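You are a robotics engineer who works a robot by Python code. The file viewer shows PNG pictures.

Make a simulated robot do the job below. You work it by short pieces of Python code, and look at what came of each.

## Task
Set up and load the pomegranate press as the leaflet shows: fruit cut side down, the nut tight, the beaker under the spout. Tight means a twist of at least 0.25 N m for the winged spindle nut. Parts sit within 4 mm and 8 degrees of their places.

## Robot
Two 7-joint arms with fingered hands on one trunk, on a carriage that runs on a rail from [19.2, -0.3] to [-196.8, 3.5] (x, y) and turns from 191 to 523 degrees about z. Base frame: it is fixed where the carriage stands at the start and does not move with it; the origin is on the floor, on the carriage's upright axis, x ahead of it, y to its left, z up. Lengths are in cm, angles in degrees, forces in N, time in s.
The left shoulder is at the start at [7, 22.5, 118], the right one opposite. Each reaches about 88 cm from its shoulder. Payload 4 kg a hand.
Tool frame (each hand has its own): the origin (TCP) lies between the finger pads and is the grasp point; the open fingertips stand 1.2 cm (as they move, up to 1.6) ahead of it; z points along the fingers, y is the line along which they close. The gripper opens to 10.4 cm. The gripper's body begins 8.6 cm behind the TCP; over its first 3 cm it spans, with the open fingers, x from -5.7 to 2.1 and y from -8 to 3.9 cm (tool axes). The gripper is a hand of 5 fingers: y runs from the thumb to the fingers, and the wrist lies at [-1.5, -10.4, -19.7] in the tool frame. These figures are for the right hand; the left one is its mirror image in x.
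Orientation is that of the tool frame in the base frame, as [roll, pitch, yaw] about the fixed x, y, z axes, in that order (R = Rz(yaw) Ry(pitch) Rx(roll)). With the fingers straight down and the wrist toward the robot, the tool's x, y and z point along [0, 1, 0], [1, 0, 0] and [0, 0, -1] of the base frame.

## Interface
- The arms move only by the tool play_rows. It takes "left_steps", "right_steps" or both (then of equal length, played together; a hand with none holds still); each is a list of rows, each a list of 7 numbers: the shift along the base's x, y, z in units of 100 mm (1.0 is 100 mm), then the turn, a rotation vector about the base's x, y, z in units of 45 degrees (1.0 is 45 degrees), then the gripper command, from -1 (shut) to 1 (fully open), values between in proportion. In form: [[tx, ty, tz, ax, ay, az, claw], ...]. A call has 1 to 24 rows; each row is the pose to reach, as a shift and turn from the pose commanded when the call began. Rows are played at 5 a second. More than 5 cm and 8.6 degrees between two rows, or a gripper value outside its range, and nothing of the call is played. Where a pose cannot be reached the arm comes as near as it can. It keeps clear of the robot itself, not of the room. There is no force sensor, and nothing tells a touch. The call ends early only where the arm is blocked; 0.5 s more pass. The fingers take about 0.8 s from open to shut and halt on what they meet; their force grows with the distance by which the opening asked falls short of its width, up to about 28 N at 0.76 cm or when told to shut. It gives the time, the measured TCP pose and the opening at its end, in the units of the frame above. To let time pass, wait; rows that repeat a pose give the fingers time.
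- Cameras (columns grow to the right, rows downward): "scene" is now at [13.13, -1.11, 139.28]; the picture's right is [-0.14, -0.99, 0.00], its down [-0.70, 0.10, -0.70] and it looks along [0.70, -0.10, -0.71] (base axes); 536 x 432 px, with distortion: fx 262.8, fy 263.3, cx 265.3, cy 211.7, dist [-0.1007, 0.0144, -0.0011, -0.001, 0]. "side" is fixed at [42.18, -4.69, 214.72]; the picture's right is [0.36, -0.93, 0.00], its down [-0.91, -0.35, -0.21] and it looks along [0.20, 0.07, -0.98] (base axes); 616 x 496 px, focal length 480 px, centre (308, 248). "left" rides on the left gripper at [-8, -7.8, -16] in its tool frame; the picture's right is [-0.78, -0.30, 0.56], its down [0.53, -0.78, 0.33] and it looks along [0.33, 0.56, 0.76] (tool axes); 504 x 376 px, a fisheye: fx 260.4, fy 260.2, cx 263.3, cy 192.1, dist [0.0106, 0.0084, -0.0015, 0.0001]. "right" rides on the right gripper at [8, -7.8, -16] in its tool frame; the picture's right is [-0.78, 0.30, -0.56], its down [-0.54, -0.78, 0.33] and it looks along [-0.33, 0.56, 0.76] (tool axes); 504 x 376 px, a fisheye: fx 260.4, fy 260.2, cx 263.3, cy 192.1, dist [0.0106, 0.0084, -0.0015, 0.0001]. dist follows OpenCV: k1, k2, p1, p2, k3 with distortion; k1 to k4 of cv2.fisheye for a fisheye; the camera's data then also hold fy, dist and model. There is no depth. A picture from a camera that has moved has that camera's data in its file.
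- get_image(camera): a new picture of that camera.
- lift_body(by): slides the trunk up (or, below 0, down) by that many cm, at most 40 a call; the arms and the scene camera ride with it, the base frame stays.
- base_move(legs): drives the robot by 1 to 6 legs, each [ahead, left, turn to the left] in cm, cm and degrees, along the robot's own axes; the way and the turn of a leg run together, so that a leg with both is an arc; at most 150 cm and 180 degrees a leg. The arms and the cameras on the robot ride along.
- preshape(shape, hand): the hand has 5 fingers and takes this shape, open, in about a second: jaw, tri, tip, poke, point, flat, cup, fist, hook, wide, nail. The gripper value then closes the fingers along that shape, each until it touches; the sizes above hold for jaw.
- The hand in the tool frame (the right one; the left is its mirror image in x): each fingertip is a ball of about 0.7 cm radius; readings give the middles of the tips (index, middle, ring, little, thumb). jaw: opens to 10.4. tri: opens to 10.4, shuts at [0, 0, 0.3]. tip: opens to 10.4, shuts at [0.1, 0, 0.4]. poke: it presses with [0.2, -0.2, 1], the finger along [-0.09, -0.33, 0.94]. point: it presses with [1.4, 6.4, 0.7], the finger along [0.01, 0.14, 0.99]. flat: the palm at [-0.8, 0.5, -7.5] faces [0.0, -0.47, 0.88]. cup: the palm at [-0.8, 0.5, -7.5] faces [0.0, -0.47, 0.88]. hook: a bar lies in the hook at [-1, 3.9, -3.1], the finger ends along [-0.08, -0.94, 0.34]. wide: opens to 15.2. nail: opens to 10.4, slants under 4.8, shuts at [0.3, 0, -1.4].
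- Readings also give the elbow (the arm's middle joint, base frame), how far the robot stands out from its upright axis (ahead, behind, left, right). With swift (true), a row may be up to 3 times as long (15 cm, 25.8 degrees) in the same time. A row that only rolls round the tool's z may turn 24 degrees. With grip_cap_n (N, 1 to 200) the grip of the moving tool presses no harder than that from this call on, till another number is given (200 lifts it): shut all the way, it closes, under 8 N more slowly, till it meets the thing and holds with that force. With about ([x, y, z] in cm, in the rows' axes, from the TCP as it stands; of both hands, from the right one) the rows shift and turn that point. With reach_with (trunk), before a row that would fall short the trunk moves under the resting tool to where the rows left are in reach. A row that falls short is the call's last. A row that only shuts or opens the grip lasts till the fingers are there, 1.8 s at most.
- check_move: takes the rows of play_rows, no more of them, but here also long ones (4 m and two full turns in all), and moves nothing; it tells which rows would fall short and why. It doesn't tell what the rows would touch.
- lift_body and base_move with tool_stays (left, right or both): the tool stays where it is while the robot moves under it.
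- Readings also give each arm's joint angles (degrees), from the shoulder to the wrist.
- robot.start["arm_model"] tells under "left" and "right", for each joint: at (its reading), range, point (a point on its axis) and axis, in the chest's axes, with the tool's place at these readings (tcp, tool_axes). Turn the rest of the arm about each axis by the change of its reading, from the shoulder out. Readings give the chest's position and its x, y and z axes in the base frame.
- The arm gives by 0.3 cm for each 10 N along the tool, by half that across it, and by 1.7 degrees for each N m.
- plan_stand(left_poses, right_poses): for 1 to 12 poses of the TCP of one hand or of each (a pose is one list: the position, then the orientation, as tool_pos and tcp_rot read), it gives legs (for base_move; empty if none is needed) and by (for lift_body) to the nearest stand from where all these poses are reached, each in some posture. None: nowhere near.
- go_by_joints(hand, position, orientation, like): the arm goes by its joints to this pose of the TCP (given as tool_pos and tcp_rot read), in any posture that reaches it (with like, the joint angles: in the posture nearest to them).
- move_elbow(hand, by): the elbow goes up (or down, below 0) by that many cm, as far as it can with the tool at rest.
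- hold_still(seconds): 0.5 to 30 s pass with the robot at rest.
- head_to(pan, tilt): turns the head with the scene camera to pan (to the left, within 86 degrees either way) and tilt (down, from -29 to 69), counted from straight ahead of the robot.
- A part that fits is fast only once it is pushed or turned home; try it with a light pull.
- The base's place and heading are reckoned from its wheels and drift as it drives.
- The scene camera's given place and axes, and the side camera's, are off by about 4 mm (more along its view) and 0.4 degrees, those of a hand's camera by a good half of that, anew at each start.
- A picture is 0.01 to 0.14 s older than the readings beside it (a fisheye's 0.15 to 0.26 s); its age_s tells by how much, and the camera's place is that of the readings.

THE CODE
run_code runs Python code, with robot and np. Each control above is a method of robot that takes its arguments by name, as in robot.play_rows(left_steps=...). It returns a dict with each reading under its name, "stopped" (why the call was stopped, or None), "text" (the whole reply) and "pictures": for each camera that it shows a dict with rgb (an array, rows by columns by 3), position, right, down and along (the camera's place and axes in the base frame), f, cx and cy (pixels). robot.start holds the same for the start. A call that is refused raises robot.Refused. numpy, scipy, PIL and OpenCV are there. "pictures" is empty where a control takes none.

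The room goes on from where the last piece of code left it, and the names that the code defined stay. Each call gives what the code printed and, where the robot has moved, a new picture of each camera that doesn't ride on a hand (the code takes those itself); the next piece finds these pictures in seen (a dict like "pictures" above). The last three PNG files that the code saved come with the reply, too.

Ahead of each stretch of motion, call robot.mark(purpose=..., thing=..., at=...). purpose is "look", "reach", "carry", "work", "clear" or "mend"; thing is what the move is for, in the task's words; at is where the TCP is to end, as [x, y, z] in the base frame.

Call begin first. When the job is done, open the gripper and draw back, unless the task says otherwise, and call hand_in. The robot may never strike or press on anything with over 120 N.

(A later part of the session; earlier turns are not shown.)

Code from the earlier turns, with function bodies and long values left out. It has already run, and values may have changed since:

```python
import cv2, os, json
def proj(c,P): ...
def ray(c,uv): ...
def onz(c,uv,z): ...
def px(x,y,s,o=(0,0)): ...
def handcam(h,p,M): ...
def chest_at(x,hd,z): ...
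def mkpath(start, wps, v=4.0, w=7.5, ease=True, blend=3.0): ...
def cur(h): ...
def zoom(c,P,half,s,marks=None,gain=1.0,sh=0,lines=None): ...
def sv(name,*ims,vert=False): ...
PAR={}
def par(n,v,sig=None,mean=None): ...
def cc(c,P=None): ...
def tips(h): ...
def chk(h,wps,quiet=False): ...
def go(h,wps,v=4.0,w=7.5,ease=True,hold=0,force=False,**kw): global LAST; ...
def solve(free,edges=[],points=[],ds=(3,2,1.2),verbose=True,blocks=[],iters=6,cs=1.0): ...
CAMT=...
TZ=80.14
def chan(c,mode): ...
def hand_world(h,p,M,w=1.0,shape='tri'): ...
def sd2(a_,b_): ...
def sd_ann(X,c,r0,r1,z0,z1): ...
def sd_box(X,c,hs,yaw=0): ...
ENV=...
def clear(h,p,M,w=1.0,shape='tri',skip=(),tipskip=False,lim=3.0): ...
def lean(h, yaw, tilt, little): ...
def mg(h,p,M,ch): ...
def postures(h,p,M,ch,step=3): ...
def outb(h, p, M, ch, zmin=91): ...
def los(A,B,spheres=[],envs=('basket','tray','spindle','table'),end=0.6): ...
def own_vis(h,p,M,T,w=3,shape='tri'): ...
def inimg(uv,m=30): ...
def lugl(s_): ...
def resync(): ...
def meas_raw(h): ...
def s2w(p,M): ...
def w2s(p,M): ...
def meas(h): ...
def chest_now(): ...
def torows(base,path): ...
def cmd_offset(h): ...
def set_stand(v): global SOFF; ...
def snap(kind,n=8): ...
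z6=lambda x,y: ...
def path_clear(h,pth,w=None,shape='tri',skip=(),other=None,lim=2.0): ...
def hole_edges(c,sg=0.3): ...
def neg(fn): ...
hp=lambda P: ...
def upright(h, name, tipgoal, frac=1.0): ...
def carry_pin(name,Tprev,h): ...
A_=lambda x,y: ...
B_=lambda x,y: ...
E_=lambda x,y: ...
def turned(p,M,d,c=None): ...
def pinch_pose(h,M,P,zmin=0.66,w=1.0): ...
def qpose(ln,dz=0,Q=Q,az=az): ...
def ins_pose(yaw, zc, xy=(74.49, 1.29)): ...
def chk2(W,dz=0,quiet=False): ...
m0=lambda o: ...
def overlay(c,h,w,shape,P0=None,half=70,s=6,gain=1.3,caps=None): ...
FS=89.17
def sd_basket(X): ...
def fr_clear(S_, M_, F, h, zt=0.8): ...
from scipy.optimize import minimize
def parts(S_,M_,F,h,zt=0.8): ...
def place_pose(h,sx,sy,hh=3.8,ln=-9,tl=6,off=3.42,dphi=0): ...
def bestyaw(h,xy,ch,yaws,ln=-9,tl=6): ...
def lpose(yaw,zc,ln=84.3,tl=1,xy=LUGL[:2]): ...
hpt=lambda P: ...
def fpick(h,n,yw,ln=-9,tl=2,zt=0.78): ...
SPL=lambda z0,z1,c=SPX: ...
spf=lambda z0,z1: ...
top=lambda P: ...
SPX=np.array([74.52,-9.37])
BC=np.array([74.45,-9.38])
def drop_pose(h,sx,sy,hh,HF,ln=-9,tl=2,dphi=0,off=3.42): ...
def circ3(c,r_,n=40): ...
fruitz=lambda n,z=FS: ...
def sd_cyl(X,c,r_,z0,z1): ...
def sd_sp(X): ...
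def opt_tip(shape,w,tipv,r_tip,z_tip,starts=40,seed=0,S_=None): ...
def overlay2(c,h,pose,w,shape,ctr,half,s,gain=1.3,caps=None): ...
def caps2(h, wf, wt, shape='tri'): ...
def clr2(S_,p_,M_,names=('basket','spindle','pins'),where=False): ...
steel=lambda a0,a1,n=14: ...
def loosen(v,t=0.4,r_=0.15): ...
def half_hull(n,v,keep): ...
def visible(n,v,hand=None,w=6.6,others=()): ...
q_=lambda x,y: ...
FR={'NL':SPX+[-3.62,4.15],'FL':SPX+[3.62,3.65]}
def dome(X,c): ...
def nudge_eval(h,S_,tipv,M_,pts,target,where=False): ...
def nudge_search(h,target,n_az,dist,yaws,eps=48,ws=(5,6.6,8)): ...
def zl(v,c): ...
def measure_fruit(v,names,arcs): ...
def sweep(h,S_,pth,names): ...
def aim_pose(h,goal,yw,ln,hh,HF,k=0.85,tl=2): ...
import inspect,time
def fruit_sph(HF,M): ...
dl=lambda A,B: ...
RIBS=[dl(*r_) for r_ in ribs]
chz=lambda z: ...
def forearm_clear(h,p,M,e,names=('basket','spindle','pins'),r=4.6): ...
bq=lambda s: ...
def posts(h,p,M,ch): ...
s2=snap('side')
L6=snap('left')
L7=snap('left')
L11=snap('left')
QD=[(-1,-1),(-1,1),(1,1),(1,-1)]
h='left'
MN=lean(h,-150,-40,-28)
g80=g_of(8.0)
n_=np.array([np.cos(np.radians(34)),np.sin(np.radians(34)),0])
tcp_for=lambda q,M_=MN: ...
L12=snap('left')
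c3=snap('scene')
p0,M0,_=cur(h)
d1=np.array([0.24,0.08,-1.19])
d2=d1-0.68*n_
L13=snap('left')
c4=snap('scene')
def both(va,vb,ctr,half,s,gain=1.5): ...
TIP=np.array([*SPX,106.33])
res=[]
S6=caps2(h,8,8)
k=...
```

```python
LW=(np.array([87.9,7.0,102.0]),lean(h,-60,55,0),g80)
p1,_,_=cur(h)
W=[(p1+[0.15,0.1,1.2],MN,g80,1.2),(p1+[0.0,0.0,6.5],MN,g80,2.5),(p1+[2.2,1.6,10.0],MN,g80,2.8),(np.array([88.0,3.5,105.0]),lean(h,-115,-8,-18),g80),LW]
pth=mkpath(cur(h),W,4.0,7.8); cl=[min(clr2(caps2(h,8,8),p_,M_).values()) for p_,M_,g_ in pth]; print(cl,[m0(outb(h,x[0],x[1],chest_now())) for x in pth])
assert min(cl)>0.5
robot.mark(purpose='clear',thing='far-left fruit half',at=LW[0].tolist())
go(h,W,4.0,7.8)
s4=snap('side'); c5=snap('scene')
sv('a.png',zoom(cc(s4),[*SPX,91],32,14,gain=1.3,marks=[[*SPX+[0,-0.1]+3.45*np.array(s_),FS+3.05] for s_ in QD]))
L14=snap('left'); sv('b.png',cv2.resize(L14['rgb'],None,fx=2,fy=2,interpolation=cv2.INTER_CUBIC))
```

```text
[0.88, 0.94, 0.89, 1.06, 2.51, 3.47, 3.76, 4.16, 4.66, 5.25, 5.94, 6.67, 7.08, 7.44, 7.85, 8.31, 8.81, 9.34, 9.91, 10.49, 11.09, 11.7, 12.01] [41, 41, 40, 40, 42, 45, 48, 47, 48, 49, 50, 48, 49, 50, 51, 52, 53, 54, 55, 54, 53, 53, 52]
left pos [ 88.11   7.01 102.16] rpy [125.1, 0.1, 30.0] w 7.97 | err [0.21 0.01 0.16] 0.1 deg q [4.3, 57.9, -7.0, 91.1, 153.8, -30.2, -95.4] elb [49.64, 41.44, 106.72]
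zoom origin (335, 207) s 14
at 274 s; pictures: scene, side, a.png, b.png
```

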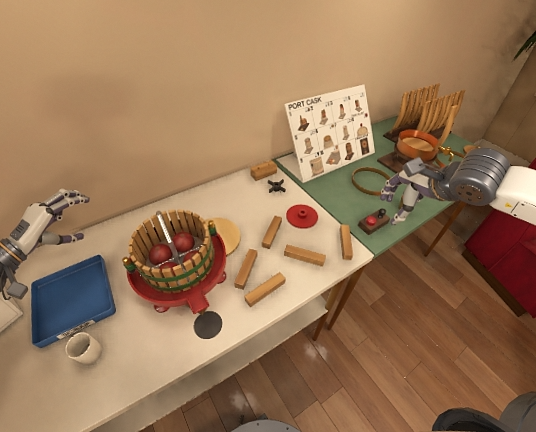

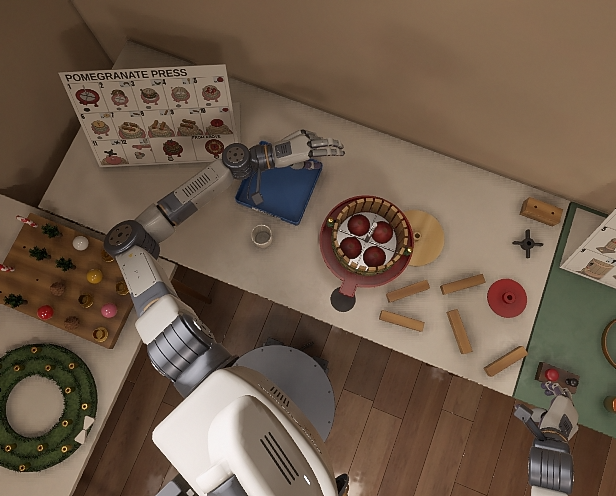

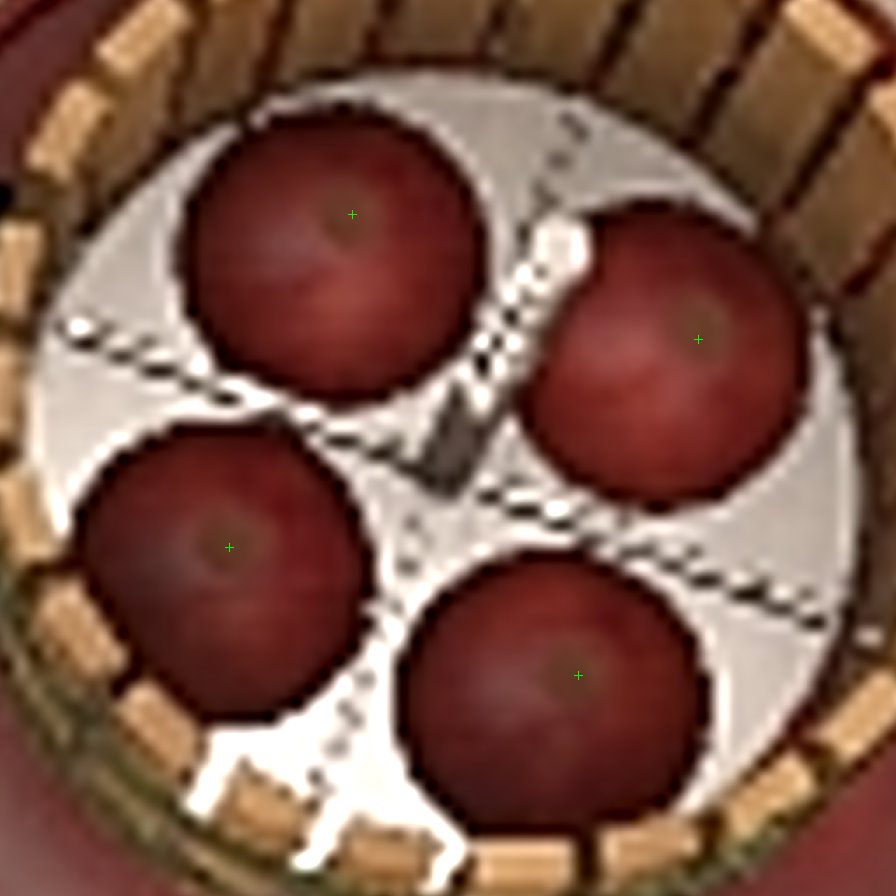

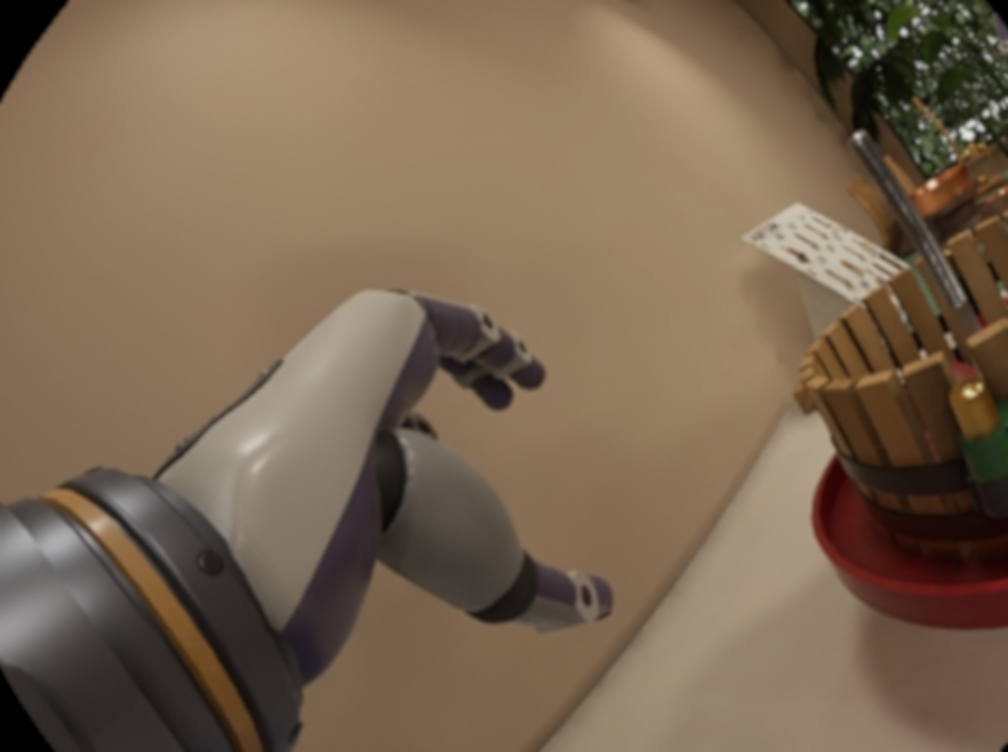

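```python
for n,s_ in zip(['qNR','qNL','qFL','qFR'],QD): par(n,SPX+3.45*np.array(s_),[1,1])
sv('a.png',measure_fruit(s4,['qNR','qNL','qFL','qFR'],[(-120,-75),(-20,15),(75,100)]))
C_=np.mean([PAR[n] for n in['qNR','qNL','qFL','qFR']],0); print(C_-SPX,[(PAR[n]-C_).round(2) for n in['qNR','qNL','qFL','qFR']])
k=cc(L11)
sv('b.png',zoom(k,[*SPX+[2.5,-2.5],FS+1],(55,55),9,gain=2.2))
```

```text
stc [74.27 -9.5 ] +- [0.05 0.05]
rf [3.01 0.24] +- [0.02 0.15]
qNR [ 71.05 -12.78] +- [0.06 0.04]
qNL [71.18 -6.03] +- [0.06 0.05]
qFL [77.88 -5.97] +- [0.04 0.05]
qFR [ 78.19 -12.44] +- [0.05 0.06]
edges Si196:5/1.40 Si196:14/0.13 Si196:13/0.15 Si196:24/0.12 Si196:24/0.12 Si196:30/0.16 Si196:24/0.24
qNR [-3.22 -3.29] [-3.47 -3.41]
qNL [-3.09  3.46] [-3.34  3.34]
qFL [3.61 3.53] [3.36 3.4 ]
qFR [ 3.92 -2.95] [ 3.67 -3.07]
zoom origin (335, 207) s 14
[0.06 0.06] [array([-3.53, -3.48]), array([-3.39,  3.27]), array([3.3 , 3.34]), array([ 3.62, -3.14])]
zoom origin (251, 184) s 9
at 274 s; pictures: a.png, b.png
```

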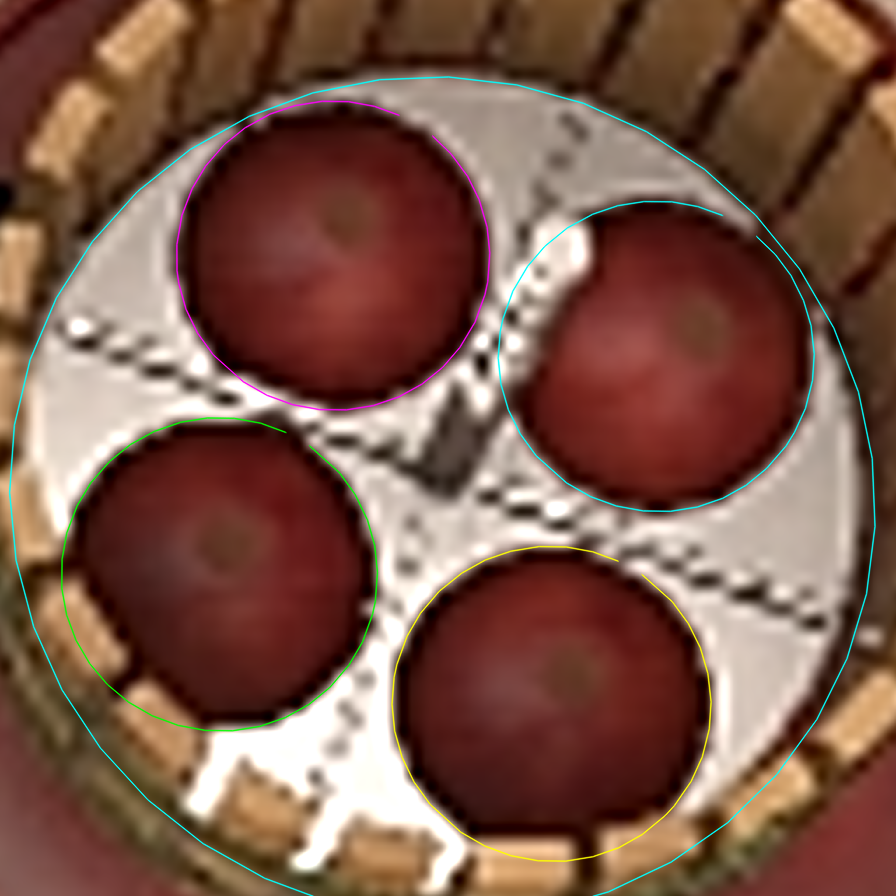

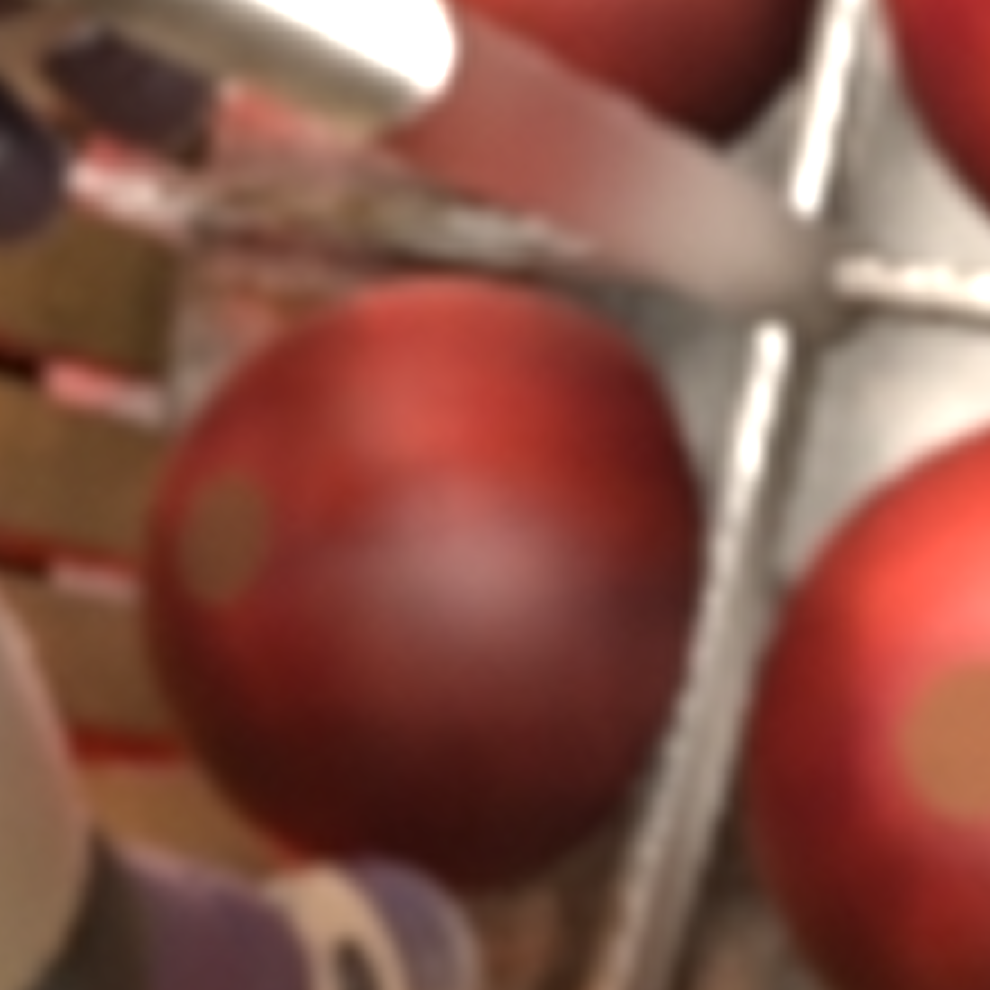

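```python
def dome_fit(v,c0,angs=None,Rf=2.92,show_=False):
    # sphere silhouette on the dome only; returns centre direction and angular radius
    k=cc(v); C=np.array([*c0,FS+0.2]); w=C-k['position']; D=np.linalg.norm(w); w/=D
    e1=np.cross(w,[0,0,1.]); e1/=np.linalg.norm(e1); e2=np.cross(e1,w)  # e2: up side
    par('dm',[*C,Rf],[1,1,0.02,0.2])
    th=np.radians(angs); Dn=np.cos(th)[:,None]*e2+np.sin(th)[:,None]*e1; Tn=np.cross(w,Dn)
    def fn(P,k_):
        C_=P['dm'][:3]; r=P['dm'][3]; X=C_-w*r*r/D+Dn*r*np.sqrt(1-(r/D)**2); return X,X+.1*Dn,X+.1*Tn
    solve(['dm'],[(v,fn,'red')],ds=(4,2.5,1.5),verbose=False)
    return PAR['dm'].copy(),fn(PAR,k)[0]
k=cc(L11); out=[]
for n,c0,angs in[('FR',SPX+[3.5,-3.3],np.arange(-120,121,8))]:
    d_,X=dome_fit(L11,c0,angs); print(n,(d_-[*SPX,FS,0]).round(2)); out.append(X)
    uv=px(225,540,9,(251,184)); r_=ray(k,uv)[0]
    for Rc in(d_[3],d_[3]-0.08,d_[3]+0.08):
        o=k['position']-d_[:3]; b_=o@r_; t=-b_-np.sqrt(b_*b_-(o@o-Rc**2)); u=(o+t*r_)/Rc; print('axis tilt deg',np.degrees(u[:2]).round(1))
for n,c0,angs,uv in[('NR',SPX+[-3.45,-3.4],np.r_[np.arange(-100,101,8)],px(467,203,4,(183,114))),('NL',SPX+[-3.4,3.4],np.arange(-120,121,8),px(763,208,4,(183,114))),('FL',SPX+[3.75,3.6],np.arange(-60,121,8),px(706,609,4,(183,114)))]:
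    d_,X=dome_fit(L11,c0,angs); print(n,(d_-[*SPX,FS,0]).round(2)); out.append(X); r_=ray(k,uv)[0]
    o=k['position']-d_[:3]; b_=o@r_; t=-b_-np.sqrt(b_*b_-(o@o-d_[3]**2)); u=(o+t*r_)/d_[3]; print('axis tilt deg',np.degrees(u[:2]).round(1))
sv('a.png',zoom(k,[*SPX+[0,0],FS+1],(100,95),5,gain=1.7,lines=out))
sv('b.png',zoom(cc(c5),[*SPX+[2,-1],FS+2],(28,24),18,gain=1.3))
sv('c.png',zoom(k,[*SPX+[3.5,-0.5],FS],(22,30),16,gain=2.6))
```

```text
FR [ 3.41 -3.46  0.2   3.07]
axis tilt deg [ 1.8 -8.7]
axis tilt deg [  1.9 -10.4]
axis tilt deg [ 1.8 -7.1]
NR [-3.5  -3.53  0.2   3.05]
axis tilt deg [-0.8  3.3]
NL [-3.46  3.34  0.2   2.98]
axis tilt deg [0.1 0.3]
FL [3.75 3.57 0.2  3.  ]
axis tilt deg [-0.4  1.2]
zoom origin (238, 119) s 5
zoom origin (148, 223) s 18
zoom origin (307, 225) s 16
at 274 s; pictures: a.png, b.png, c.png
```

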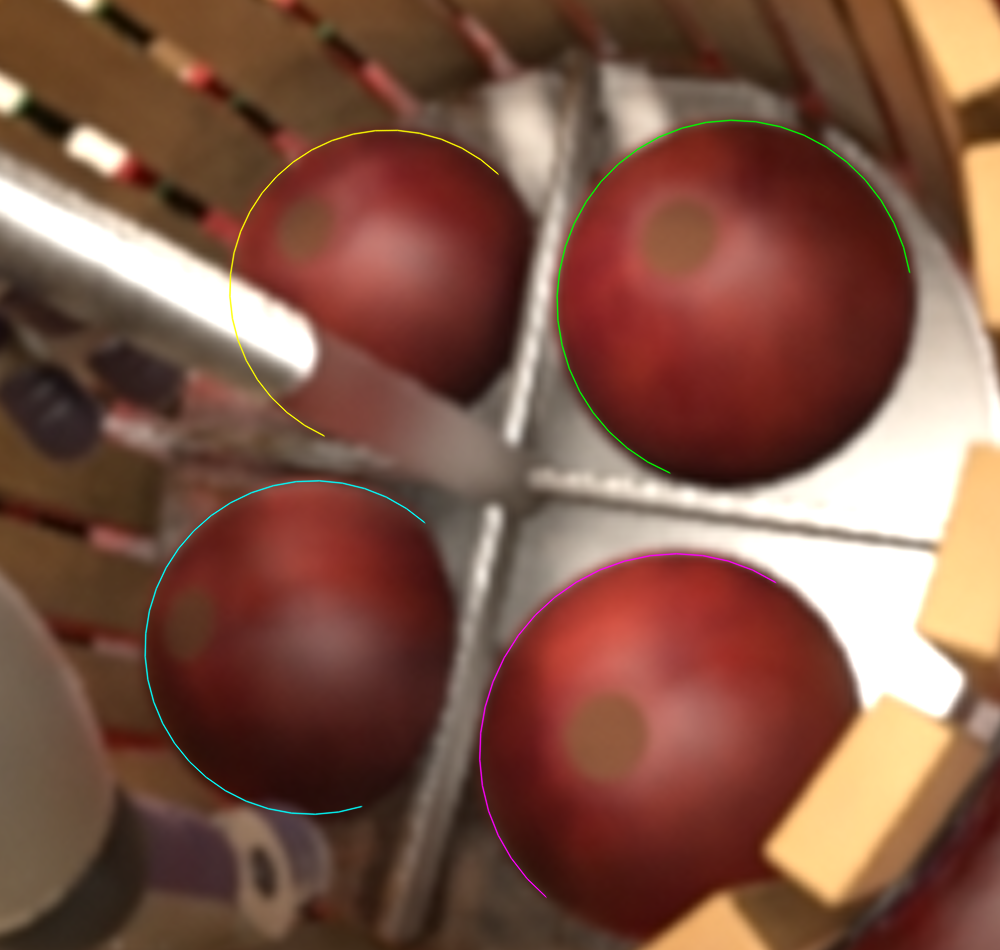

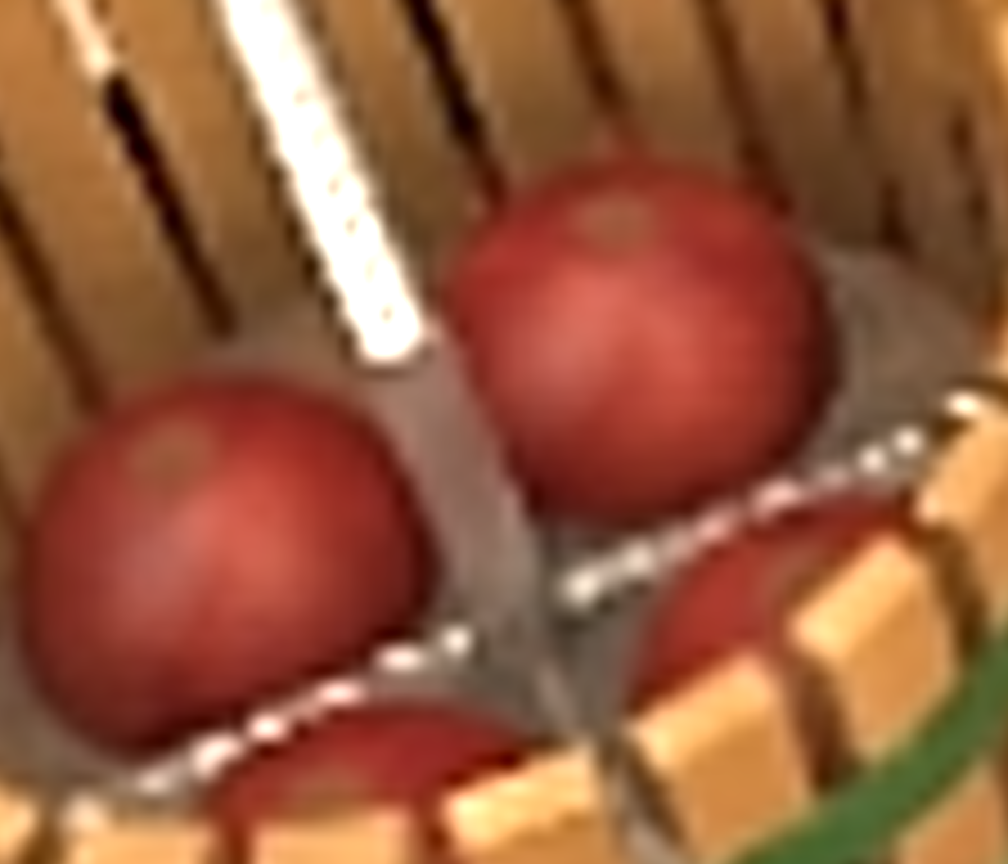

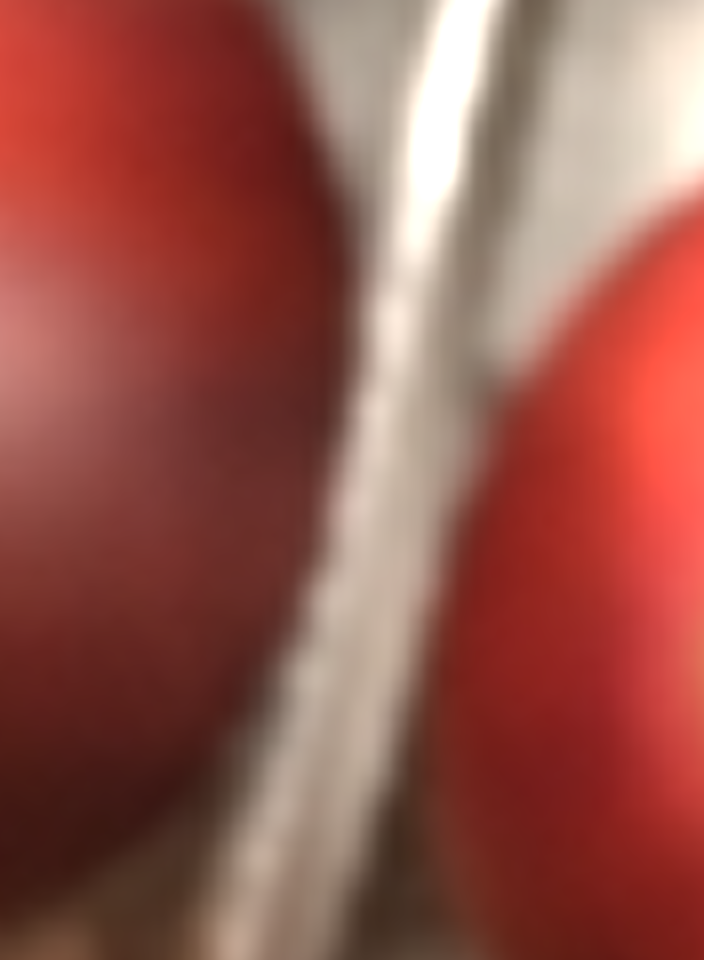

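```python
def dome_fit2(v,C,angs,Rf=2.95,mode='red',ds=(4,2.5,1.5),sr=0.2):
    k=cc(v); C=np.array(C,float); w=C-k['position']; D=np.linalg.norm(w); w/=D
    e1=np.cross(w,[0,0,1.]); e1/=np.linalg.norm(e1); e2=np.cross(e1,w)
    par('dm',[*C,Rf],[1,1,0.02,sr])
    th=np.radians(angs); Dn=np.cos(th)[:,None]*e2+np.sin(th)[:,None]*e1; Tn=np.cross(w,Dn)
    def fn(P,k_):
        C_=P['dm'][:3]; r=P['dm'][3]; X=C_-w*r*r/D+Dn*r*np.sqrt(1-(r/D)**2); return X,X+.1*Dn,X+.1*Tn
    solve(['dm'],[(v,fn,mode)],ds=ds,verbose=False); return PAR['dm'].copy(),fn(PAR,k)[0]
def crown_tilt(v,d_,uv):
    k=cc(v); r_=ray(k,uv)[0]; o=k['position']-d_[:3]; b_=o@r_; t=-b_-np.sqrt(max(b_*b_-(o@o-d_[3]**2),0)); return np.degrees(((o+t*r_)/d_[3])[:2]).round(1)
d_,X=dome_fit2(L6,[98.74,-4.67,TZ+.2],np.arange(-110,111,8)); print(d_,crown_tilt(L6,d_,px(439,318,3,(152,135)))); i1=zoom(cc(L6),d_[:3],45,6,gain=1.7,lines=[X])
d_,X=dome_fit2(L7,[98.62,-4.35,TZ+.05],np.r_[np.arange(-110,-14,6),np.arange(95,125,6)]*-1); print(d_,crown_tilt(L7,d_,px(425,400,4,(151,141)))); i2=zoom(cc(L7),d_[:3],45,6,gain=1.7,lines=[X])
sv('a.png',i1,i2)
sv('b.png',zoom(cc(s2),[98.98,-4.49,TZ+.2],16,16,gain=1.6,marks=[[98.98,-4.49,TZ+3.1]],lines=[circ3([98.98,-4.49,TZ+.3],2.95)]),zoom(cc(s4),[*SPX+[3.55,-3.3],FS+.2],16,16,gain=1.6,marks=[[*SPX+[3.55,-3.3],FS+3.1]],lines=[circ3([*SPX+[3.55,-3.3],FS+.3],2.95)]))
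```

```text
[98.69 -4.67 80.34  2.87] [-0.7 -0. ]
zoom origin (270, 200) s 6
[98.59 -4.36 80.19  2.84] [-0.   0.7]
zoom origin (237, 201) s 6
zoom origin (358, 151) s 16
zoom origin (366, 217) s 16
at 274 s; pictures: a.png, b.png
```

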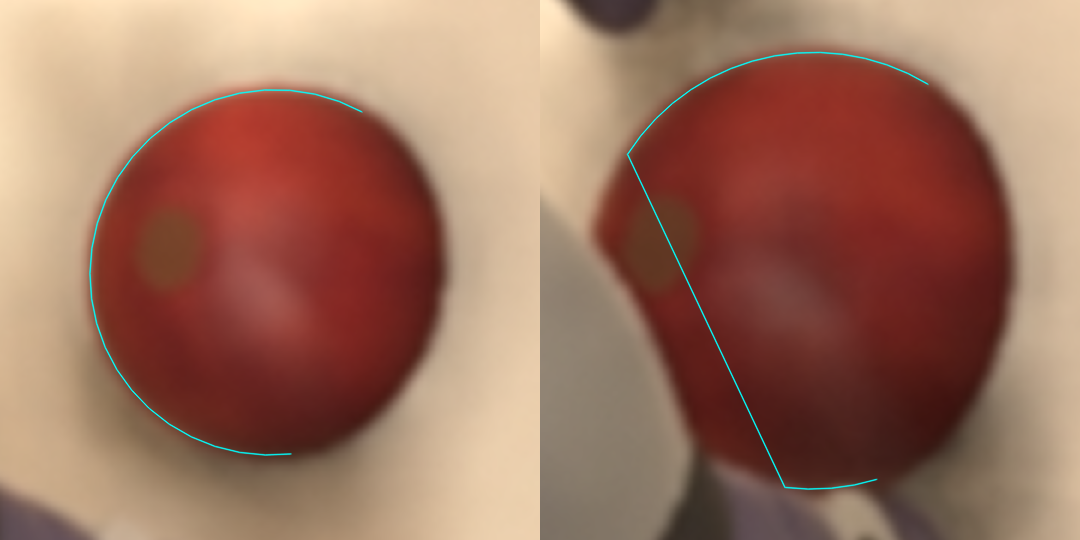

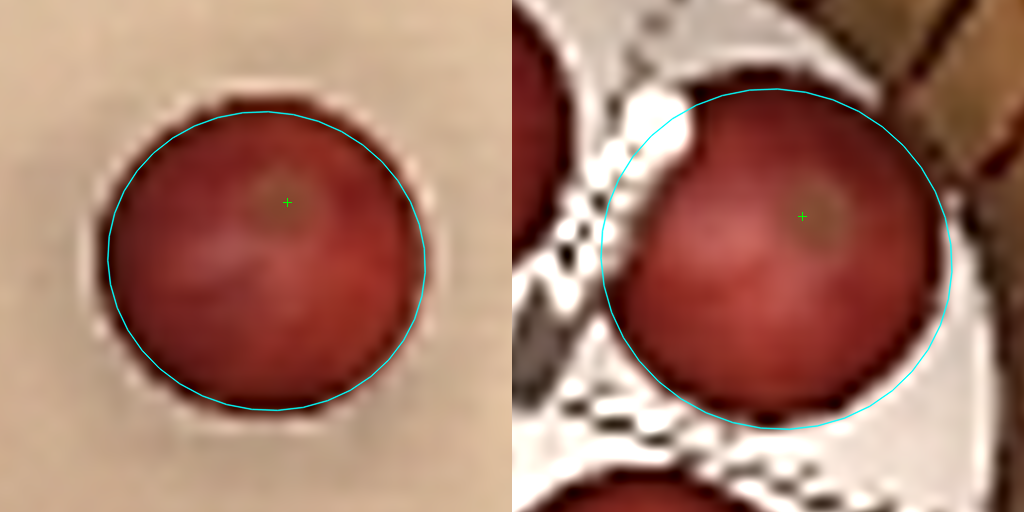

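```python
FR['FL']=SPX+[3.36,3.45]; FR['FR']=SPX+[3.6,-3.12]; FR['NL']=SPX+[-3.38,3.42]; FR['NR']=SPX+[-3.45,-3.38]
def nudge_search2(h,target,n_az,dist,yaws,ch,eps=55,ws=(0.3,5,8),dz=0.25):
    n_=np.array([np.cos(np.radians(n_az)),np.sin(np.radians(n_az)),0]); c=np.array([*FR[target],FS+0.24]); s=-1 if h=='left' else 1
    q0=c+[0,0,dz]+3.45*(np.cos(np.radians(eps))*n_+[0,0,np.sin(np.radians(eps))]); pts=[q0+0.3*n_,q0-dist*n_,q0+0.3*n_+[0,0,3]]; res=[]
    for w_ in ws:
        S_=caps2(h,w_,w_); yi=0.7+w_/2
        for nm,tv in [('index',np.array([0.85*s,yi,0.45])),('middle',np.array([-0.95*s,yi,0.45])),('thumb',np.array([0,-yi-.08,0.35]))]:
            for yw in yaws:
                f_=lambda x:-min(nudge_eval(h,S_,tv,lean(h,yw,x[0],x[1]),pts,target),1.2)+0.002*np.abs(x).sum()
                b_=min([minimize(f_,x0,method='Nelder-Mead',options=dict(xatol=.5,fatol=.01,maxfev=70,initial_simplex=np.array(x0)+np.vstack([np.zeros(2),np.diag([8,8])]))) for x0 in([[-30,-15],[-15,0],[-10,-20]] if nm!='thumb' else [[25,-15],[15,0]])],key=lambda r_:r_.fun)
                M_=lean(h,yw,*b_.x); e_=nudge_eval(h,S_,tv,M_,pts,target,True)
                if e_[0]>0.35:
                    mm=m0(outb(h,q0-M_@tv,M_,ch))
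                    if mm: res.append((round(e_[0],2),nm,w_,yw,*b_.x.round().tolist(),mm,e_[1:]))
    res.sort(key=lambda r_:-r_[0]); return q0,res
t0=time.time()
q0,res=nudge_search2('left','FR',72,0.5,range(-180,-29,15),chest_now()); print(q0)
for r_ in res[:14]: print(r_)
q0,res=nudge_search2('right','FR',72,0.5,range(-45,106,15),chest_at(18.6,3,124))
for r_ in res[:14]: print(r_)
print(time.time()-t0)
```

```text
[ 78.73 -10.61  92.49]
(0.75, 'thumb', 8, -120, 46.0, -9.0, 36, ('spindle', [-0.9, 2.8, -6.9]))
(0.73, 'index', 8, -180, -24.0, -22.0, 38, ('basket', [2.5, -0.7, -3.7]))
(0.7, 'index', 8, -165, -20.0, -31.0, 45, ('spindle', [1.7, 2.3, -8.0]))
(0.63, 'middle', 8, -105, -44.0, -3.0, 35, ('basket', [-0.0, -4.8, 0.2]))
(0.6, 'index', 8, -105, -46.0, -16.0, 38, ('basket', [2.7, 2.4, -5.9]))
(0.6, 'index', 8, -90, -42.0, -16.0, 38, ('hoop', [1.0, 5.7, -3.3]))
(0.6, 'middle', 8, -90, -39.0, -1.0, 37, ('basket', [4.2, 0.3, -4.4]))
(0.59, 'middle', 8, -120, -46.0, -2.0, 34, ('basket', [4.2, 0.3, -4.4]))
(0.57, 'index', 8, -120, -47.0, -12.0, 39, ('spindle', [-0.1, -3.3, -11.2]))
(0.56, 'thumb', 8, -135, 40.0, -7.0, 25, ('basket', [-0.1, -3.4, -6.2]))
(0.53, 'index', 8, -135, -46.0, -8.0, 39, ('basket', [2.6, 1.6, -3.4]))
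(0.52, 'thumb', 8, -105, 46.0, -6.0, 48, ('basket', [1.5, -5.3, -12.9]))
(0.51, 'thumb', 8, -150, 33.0, -0.0, 9, ('basket', [3.8, -0.7, -4.7]))
(0.48, 'middle', 8, -75, -32.0, 2.0, 41, ('basket', [4.2, 0.3, -4.4]))
(0.92, 'thumb', 8, -45, 29.0, -26.0, 10, ('spindle', [-3.7, -1.9, -10.4]))
(0.74, 'thumb', 8, -15, 28.0, -36.0, 14, ('basket', [-2.6, 1.6, -3.4]))
(0.7, 'thumb', 8, 90, 45.0, -9.0, 65, ('basket', [0.1, -3.4, -6.2]))
(0.65, 'middle', 8, 60, -41.0, -2.0, 6, ('spindle', [0.1, -2.8, -6.9]))
(0.64, 'middle', 8, 75, -45.0, -3.0, 15, ('spindle', [0.2, -2.2, -7.7]))
(0.62, 'index', 8, 60, -43.0, -17.0, 9, ('spindle', [0.2, -2.5, -7.3]))
(0.6, 'thumb', 8, 75, 46.0, -7.0, 58, ('basket', [-1.0, 4.7, 0.4]))
(0.57, 'index', 8, 75, -47.0, -16.0, 18, ('basket', [-2.7, 2.4, -5.9]))
(0.57, 'middle', 8, 90, -47.0, -1.0, 26, ('basket', [-4.2, 0.3, -4.4]))
(0.56, 'index', 8, 90, -48.0, -11.0, 28, ('basket', [-2.7, 2.4, -5.9]))
(0.53, 'thumb', 8, 105, 38.0, -5.0, 45, ('basket', [0.1, -3.4, -6.2]))
(0.5, 'index', 8, 105, -44.0, -6.0, 37, ('basket', [-4.2, 0.3, -4.4]))
(0.49, 'index', 8, -15, -25.0, -37.0, 22, ('spindle', [-2.5, -0.7, -3.7]))
(0.48, 'middle', 8, 15, -10.0, 11.0, 38, ('basket', [-4.3, 0.8, -5.9]))
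49.62580847740173
at 274 s; pictures: none, as the robot has not moved
```

```python
h='left'; S_=caps2(h,8,8); TV=np.array([0.0,-4.79,0.35]); az=68; n_=np.array([np.cos(np.radians(az)),np.sin(np.radians(az)),0])
c_=np.array([*FR['FR'],FS+0.49]); q0=c_+3.5*(np.cos(np.radians(52))*n_+[0,0,np.sin(np.radians(52))]); print(q0)
pts=[q0+0.35*n_,q0-0.55*n_,q0+0.35*n_+[0,0,2.5]]; res=[]
for yw in range(-130,-99,5):
  for tl in range(38,52,2):
    for ln in range(-15,1,3):
        M=lean(h,yw,tl,ln); e_=nudge_eval(h,S_,TV,M,pts,'FR',True); res.append((round(e_[0],2),yw,tl,ln,e_[1:]))
res.sort(key=lambda r_:-r_[0])
for r_ in res[:8]:
    M=lean(h,*r_[1:4]); p=q0-M@TV; o=outb(h,p,M,chest_now()); print(r_,o,forearm_clear(h,p,M,o[2]),clr2(S_,p,M,('basket','spindle','pins','hoop'),True))
```

```text
[ 78.93 -10.49  92.42]
(0.57, -120, 46, -9, ('basket', [3.8, -0.7, -4.7])) (36, [40, 33, -33, 65, 128, -76, -94], [60, 24, 103]) {'basket': 6.7, 'spindle': 14.6, 'pins': 6.9} {'basket': (0.6, [3.8, -0.7, -4.7]), 'spindle': (0.93, [-0.9, 3.0, -6.4]), 'pins': (3.37, [-0.8, 4.7, 0.4]), 'hoop': (1.6, [-0.1, -4.0, -5.0])}
(0.57, -115, 46, -9, ('basket', [3.8, -0.7, -4.7])) (42, [35, 32, -27, 70, 122, -73, -90], [58, 25, 102]) {'basket': 6.4, 'spindle': 14.3, 'pins': 6.5} {'basket': (0.62, [3.8, -0.7, -4.7]), 'spindle': (0.94, [-0.9, 2.8, -6.9]), 'pins': (3.16, [-0.8, 4.7, 0.4]), 'hoop': (1.83, [-0.1, -4.0, -5.0])}
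(0.54, -125, 46, -12, ('basket', [-0.1, -3.4, -6.2])) (35, [41, 32, -34, 63, 128, -80, -97], [60, 24, 104]) {'basket': 6.8, 'spindle': 14.7, 'pins': 7.1} {'basket': (0.81, [-0.1, -3.4, -6.2]), 'spindle': (0.57, [-0.9, 3.0, -6.4]), 'pins': (3.4, [1.0, 4.7, 0.4]), 'hoop': (1.54, [-0.1, -4.0, -5.0])}
(0.53, -120, 48, -12, ('basket', [1.5, -5.3, -12.9])) (38, [36, 31, -28, 67, 125, -76, -95], [59, 24, 102]) {'basket': 6.6, 'spindle': 14.8, 'pins': 6.6} {'basket': (0.74, [3.8, -0.7, -4.7]), 'spindle': (0.68, [-0.9, 3.0, -6.4]), 'pins': (3.63, [-0.8, 4.7, 0.4]), 'hoop': (1.61, [-0.1, -3.8, -5.4])}
(0.52, -120, 46, -12, ('spindle', [-0.9, 2.8, -6.9])) (39, [36, 31, -27, 68, 123, -76, -93], [59, 24, 102]) {'basket': 6.5, 'spindle': 14.5, 'pins': 6.6} {'basket': (0.83, [3.8, -0.7, -4.7]), 'spindle': (0.59, [-0.9, 3.0, -6.4]), 'pins': (3.33, [-0.8, 4.7, 0.4]), 'hoop': (1.77, [-0.1, -4.0, -5.0])}
(0.51, -125, 44, -9, ('basket', [-0.1, -3.4, -6.2])) (33, [45, 33, -40, 61, 130, -80, -97], [62, 23, 105]) {'basket': 6.9, 'spindle': 14.5, 'pins': 7.4} {'basket': (0.68, [3.8, -0.7, -4.7]), 'spindle': (0.82, [-0.9, 3.0, -6.4]), 'pins': (3.03, [1.0, 4.7, 0.4]), 'hoop': (1.54, [-0.1, -4.0, -5.0])}
(0.5, -115, 48, -9, ('basket', [1.5, -5.3, -12.9])) (39, [35, 32, -27, 69, 124, -73, -92], [58, 25, 102]) {'basket': 6.5, 'spindle': 14.6, 'pins': 6.6} {'basket': (0.54, [3.8, -0.7, -4.7]), 'spindle': (1.02, [-0.9, 3.0, -6.4]), 'pins': (3.48, [-0.8, 4.7, 0.4]), 'hoop': (1.67, [-0.1, -3.8, -5.4])}
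(0.5, -110, 46, -9, ('basket', [1.5, -5.3, -12.9])) (45, [31, 30, -20, 75, 116, -69, -86], [57, 25, 100]) {'basket': 6.0, 'spindle': 13.9, 'pins': 6.0} {'basket': (0.64, [3.8, -0.7, -4.7]), 'spindle': (0.91, [-0.6, 2.3, -8.0]), 'pins': (3.07, [-0.8, 4.7, 0.4]), 'hoop': (2.07, [-0.1, -4.0, -5.0])}
at 274 s; pictures: none, as the robot has not moved
```

```python
MN=lean(h,-117,46,-9.5); q0=c_+3.5*(np.cos(np.radians(56))*n_+[0,0,np.sin(np.radians(56))]); qa=q0+0.35*n_; print(q0)
tcp_for=lambda q:q-MN@TV
W=[(np.array([84.5,-5.0,106.0]),lean(h,-98,49,-6),g80),(tcp_for(qa+[0.9,-0.2,8.5]),MN,g80),(tcp_for(qa+[0.1,-0.1,3.5]),MN,g80,2.0),(tcp_for(qa+[0,-0.1,1.0]),MN,g80,1.2)]
pth=mkpath(cur(h),W,3.5,7.5)
for x in pth: print(x[0].round(1),clr2(S_,x[0],x[1],('basket','spindle','pins')))
print(chk(h,W+[(tcp_for(q0-0.7*n_),MN,g80)]))
for q in(qa,q0-0.5*n_): print(clr2(S_,tcp_for(q),MN,('basket','spindle','pins'),True))
```

```text
[ 78.85 -10.68  92.56]
[ 87.6   5.8 102.4] {'basket': 11.16, 'spindle': 16.97, 'pins': 12.42}
[ 86.9   3.3 103.2] {'basket': 9.18, 'spindle': 14.47, 'pins': 11.22}
[ 86.2   0.8 104.1] {'basket': 7.37, 'spindle': 12.16, 'pins': 10.42}
[ 85.5  -1.6 104.9] {'basket': 5.87, 'spindle': 10.13, 'pins': 10.15}
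[ 84.7  -4.1 105.7] {'basket': 4.87, 'spindle': 8.5, 'pins': 10.42}
[ 83.3  -6.6 105.8] {'basket': 3.6, 'spindle': 6.59, 'pins': 10.29}
[ 81.4  -9.3 105.4] {'basket': 2.9, 'spindle': 5.03, 'pins': 10.13}
[ 79.5 -11.9 105. ] {'basket': 3.23, 'spindle': 4.47, 'pins': 10.55}
[ 78.3 -13.2 103.9] {'basket': 3.11, 'spindle': 3.61, 'pins': 9.69}
[ 78.  -13.2 102.1] {'basket': 2.69, 'spindle': 2.15, 'pins': 7.96}
[ 77.7 -13.2 100.3] {'basket': 2.14, 'spindle': 1.14, 'pins': 6.32}
[ 77.6 -13.2  98.9] {'basket': 1.73, 'spindle': 1.0, 'pins': 5.19}
[ 77.6 -13.2  97.8] {'basket': 1.35, 'spindle': 0.96, 'pins': 4.33}
[ 77.5 -13.2  97.2] {'basket': 1.15, 'spindle': 0.94, 'pins': 3.94}
every row is in reach
True
{'basket': (0.75, [3.8, -0.7, -4.7]), 'spindle': (0.9, [-0.9, 3.0, -6.4]), 'pins': (3.43, [-0.8, 4.7, 0.4])}
{'basket': (0.76, [1.5, -5.3, -12.9]), 'spindle': (0.75, [-0.6, 2.3, -8.0]), 'pins': (2.73, [-0.8, 4.7, 0.4])}
at 274 s; pictures: scene, side
```

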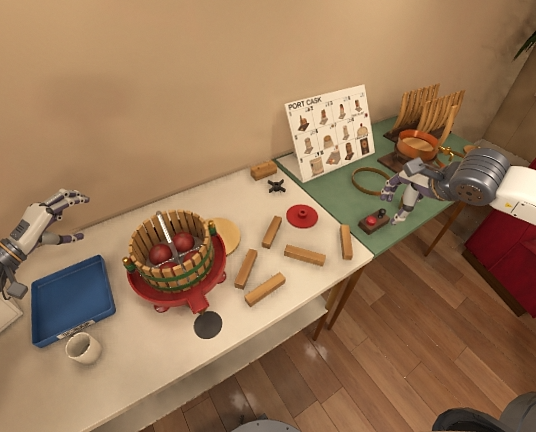

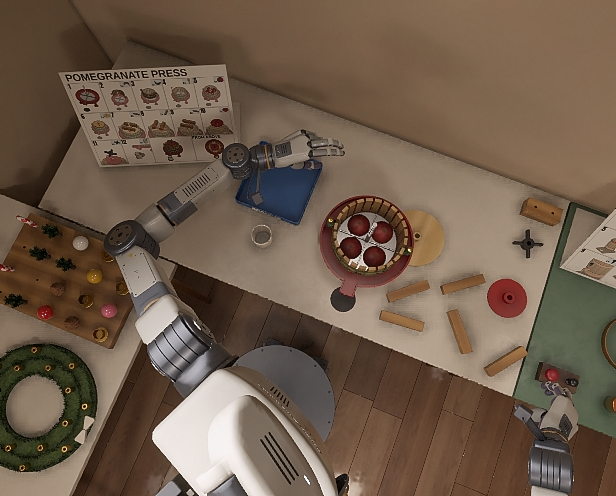

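```python
robot.mark(purpose='mend',thing='far-right fruit half',at=tcp_for(q0-0.4*n_).round(1).tolist())
go(h,W,3.5,7.5,hold=1)
L15=snap('left'); c6=snap('scene'); s5=snap('side'); print(tips('left')[4],qa,L15['tips'][4])
k=cc(L15); sv('a.png',zoom(k,(310,200),(170,150),3,gain=1.4,lines=[np.linspace([*SPX,FS],[*SPX,106.3]),circ3([*BC,98.06],9.33),circ3([*BC,98.06],8.52)],marks=[*tips('left')[[0,1,4]],[*FR['FR'],FS+3.3]]))
sv('b.png',zoom(cc(c6),[*SPX+[2,-1],FS+6],(40,36),12,gain=1.3,marks=[*tips('left')[[0,1,4]],[*SPX+[3.45,-3.45],FS+3.1]]))
```

```text
left pos [ 77.45 -13.11  97.29] rpy [133.7, -6.4, -20.3] w 7.97 | err [-0.09  0.06  0.04] 0.3 deg q [38.7, 34.6, -32.6, 70.1, 127.3, -71.8, -91.2] elb [59.68, 25.59, 103.3]
[ 78.9  -10.4   93.62] [ 78.98 -10.35  92.56] [ 0.01 -4.77  0.35]
zoom origin (140, 50) s 3
zoom origin (132, 202) s 12
at 278 s; pictures: scene, side, a.png, b.png
```

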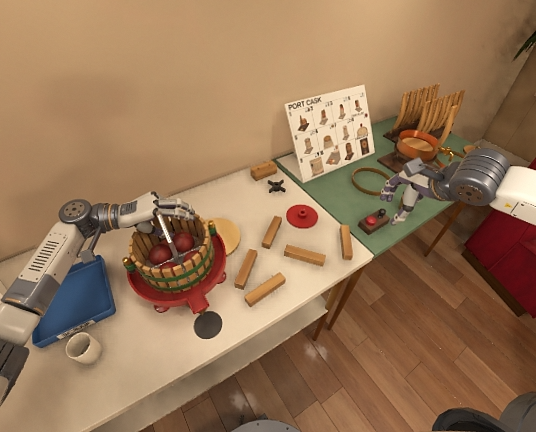

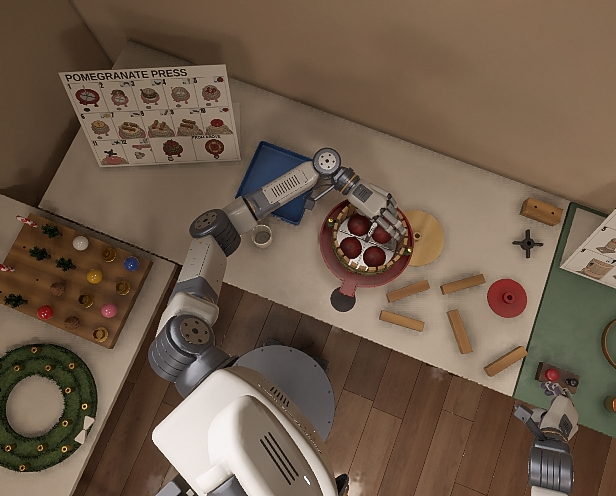

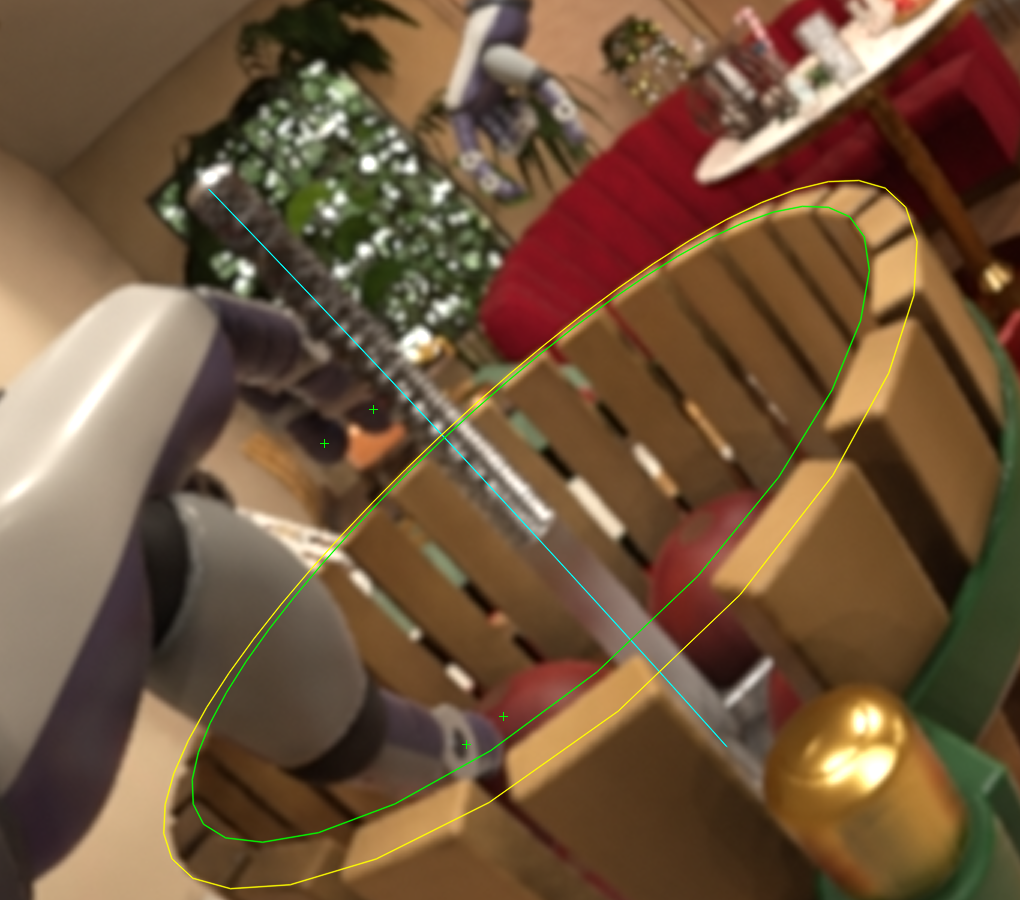

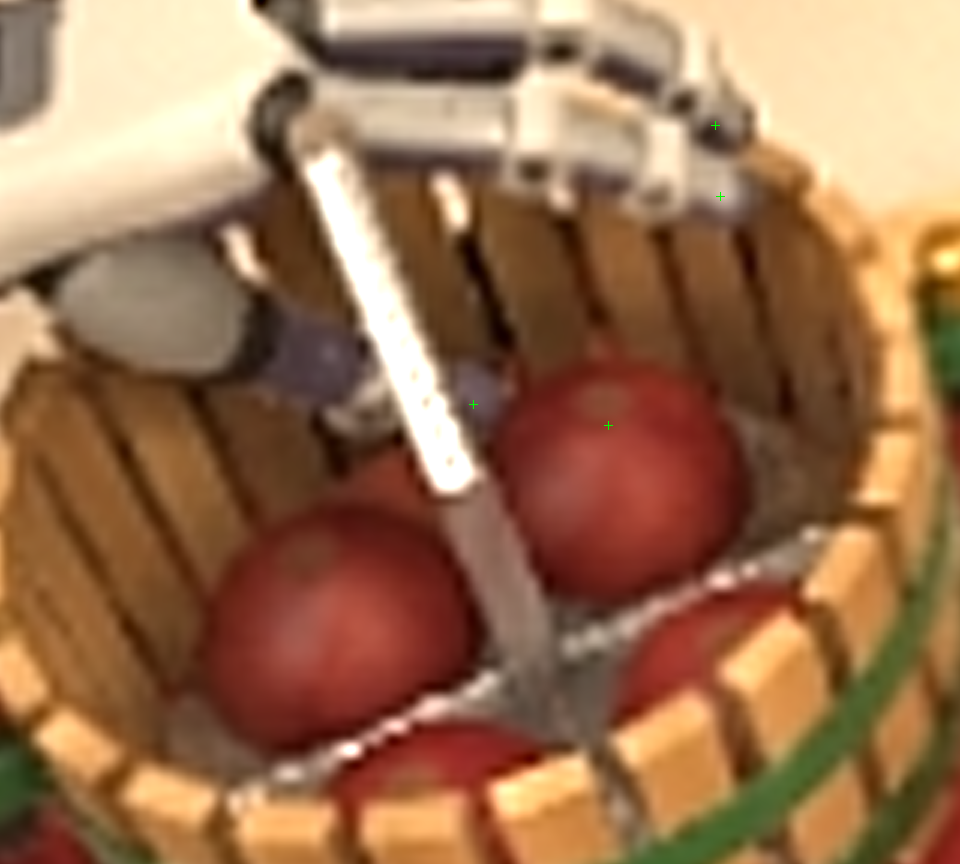

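```python
p0,_,_=cur(h); d1=qa-tips('left')[4]; d2=d1-0.75*n_; print(d1,d2)
go(h,[(p0+d1,MN,g80,0.6),(p0+d2,MN,g80,0.3)],hold=1)
L16=snap('left'); c7=snap('scene'); s6=snap('side'); print(tips('left')[4],q0,L16['tips'][4])
ln_=[circ3([*SPX+[3.45,-3.45],FS+.24],2.9)]
sv('b.png',*[zoom(cc(v),[*SPX+[3.4,-2.5],FS+2],18,16,gain=1.3,lines=ln_,marks=[[*SPX+[3.45,-3.45],FS+3.1]]) for v in(c6,c7)])
sv('a.png',*[zoom(cc(v),[*SPX+[3.4,-2.5],FS+2],18,16,gain=1.3,lines=ln_,marks=[[*SPX+[3.45,-3.45],FS+3.1]]) for v in(s4,s6)])
```

```text
[ 0.09  0.05 -1.06] [-0.19 -0.64 -1.06]
left pos [ 77.45 -13.77  96.35] rpy [133.8, -6.5, -20.2] w 7.97 | err [0.1  0.04 0.17] 0.2 deg q [38.6, 33.3, -32.8, 68.6, 126.5, -71.8, -92.3] elb [59.45, 24.92, 102.84]
[ 78.9  -11.06  92.69] [ 78.85 -10.68  92.56] [ 0.01 -4.77  0.35]
zoom origin (162, 223) s 16
zoom origin (162, 223) s 16
zoom origin (362, 213) s 16
zoom origin (362, 213) s 16
at 279 s; pictures: scene, side, b.png, a.png
```

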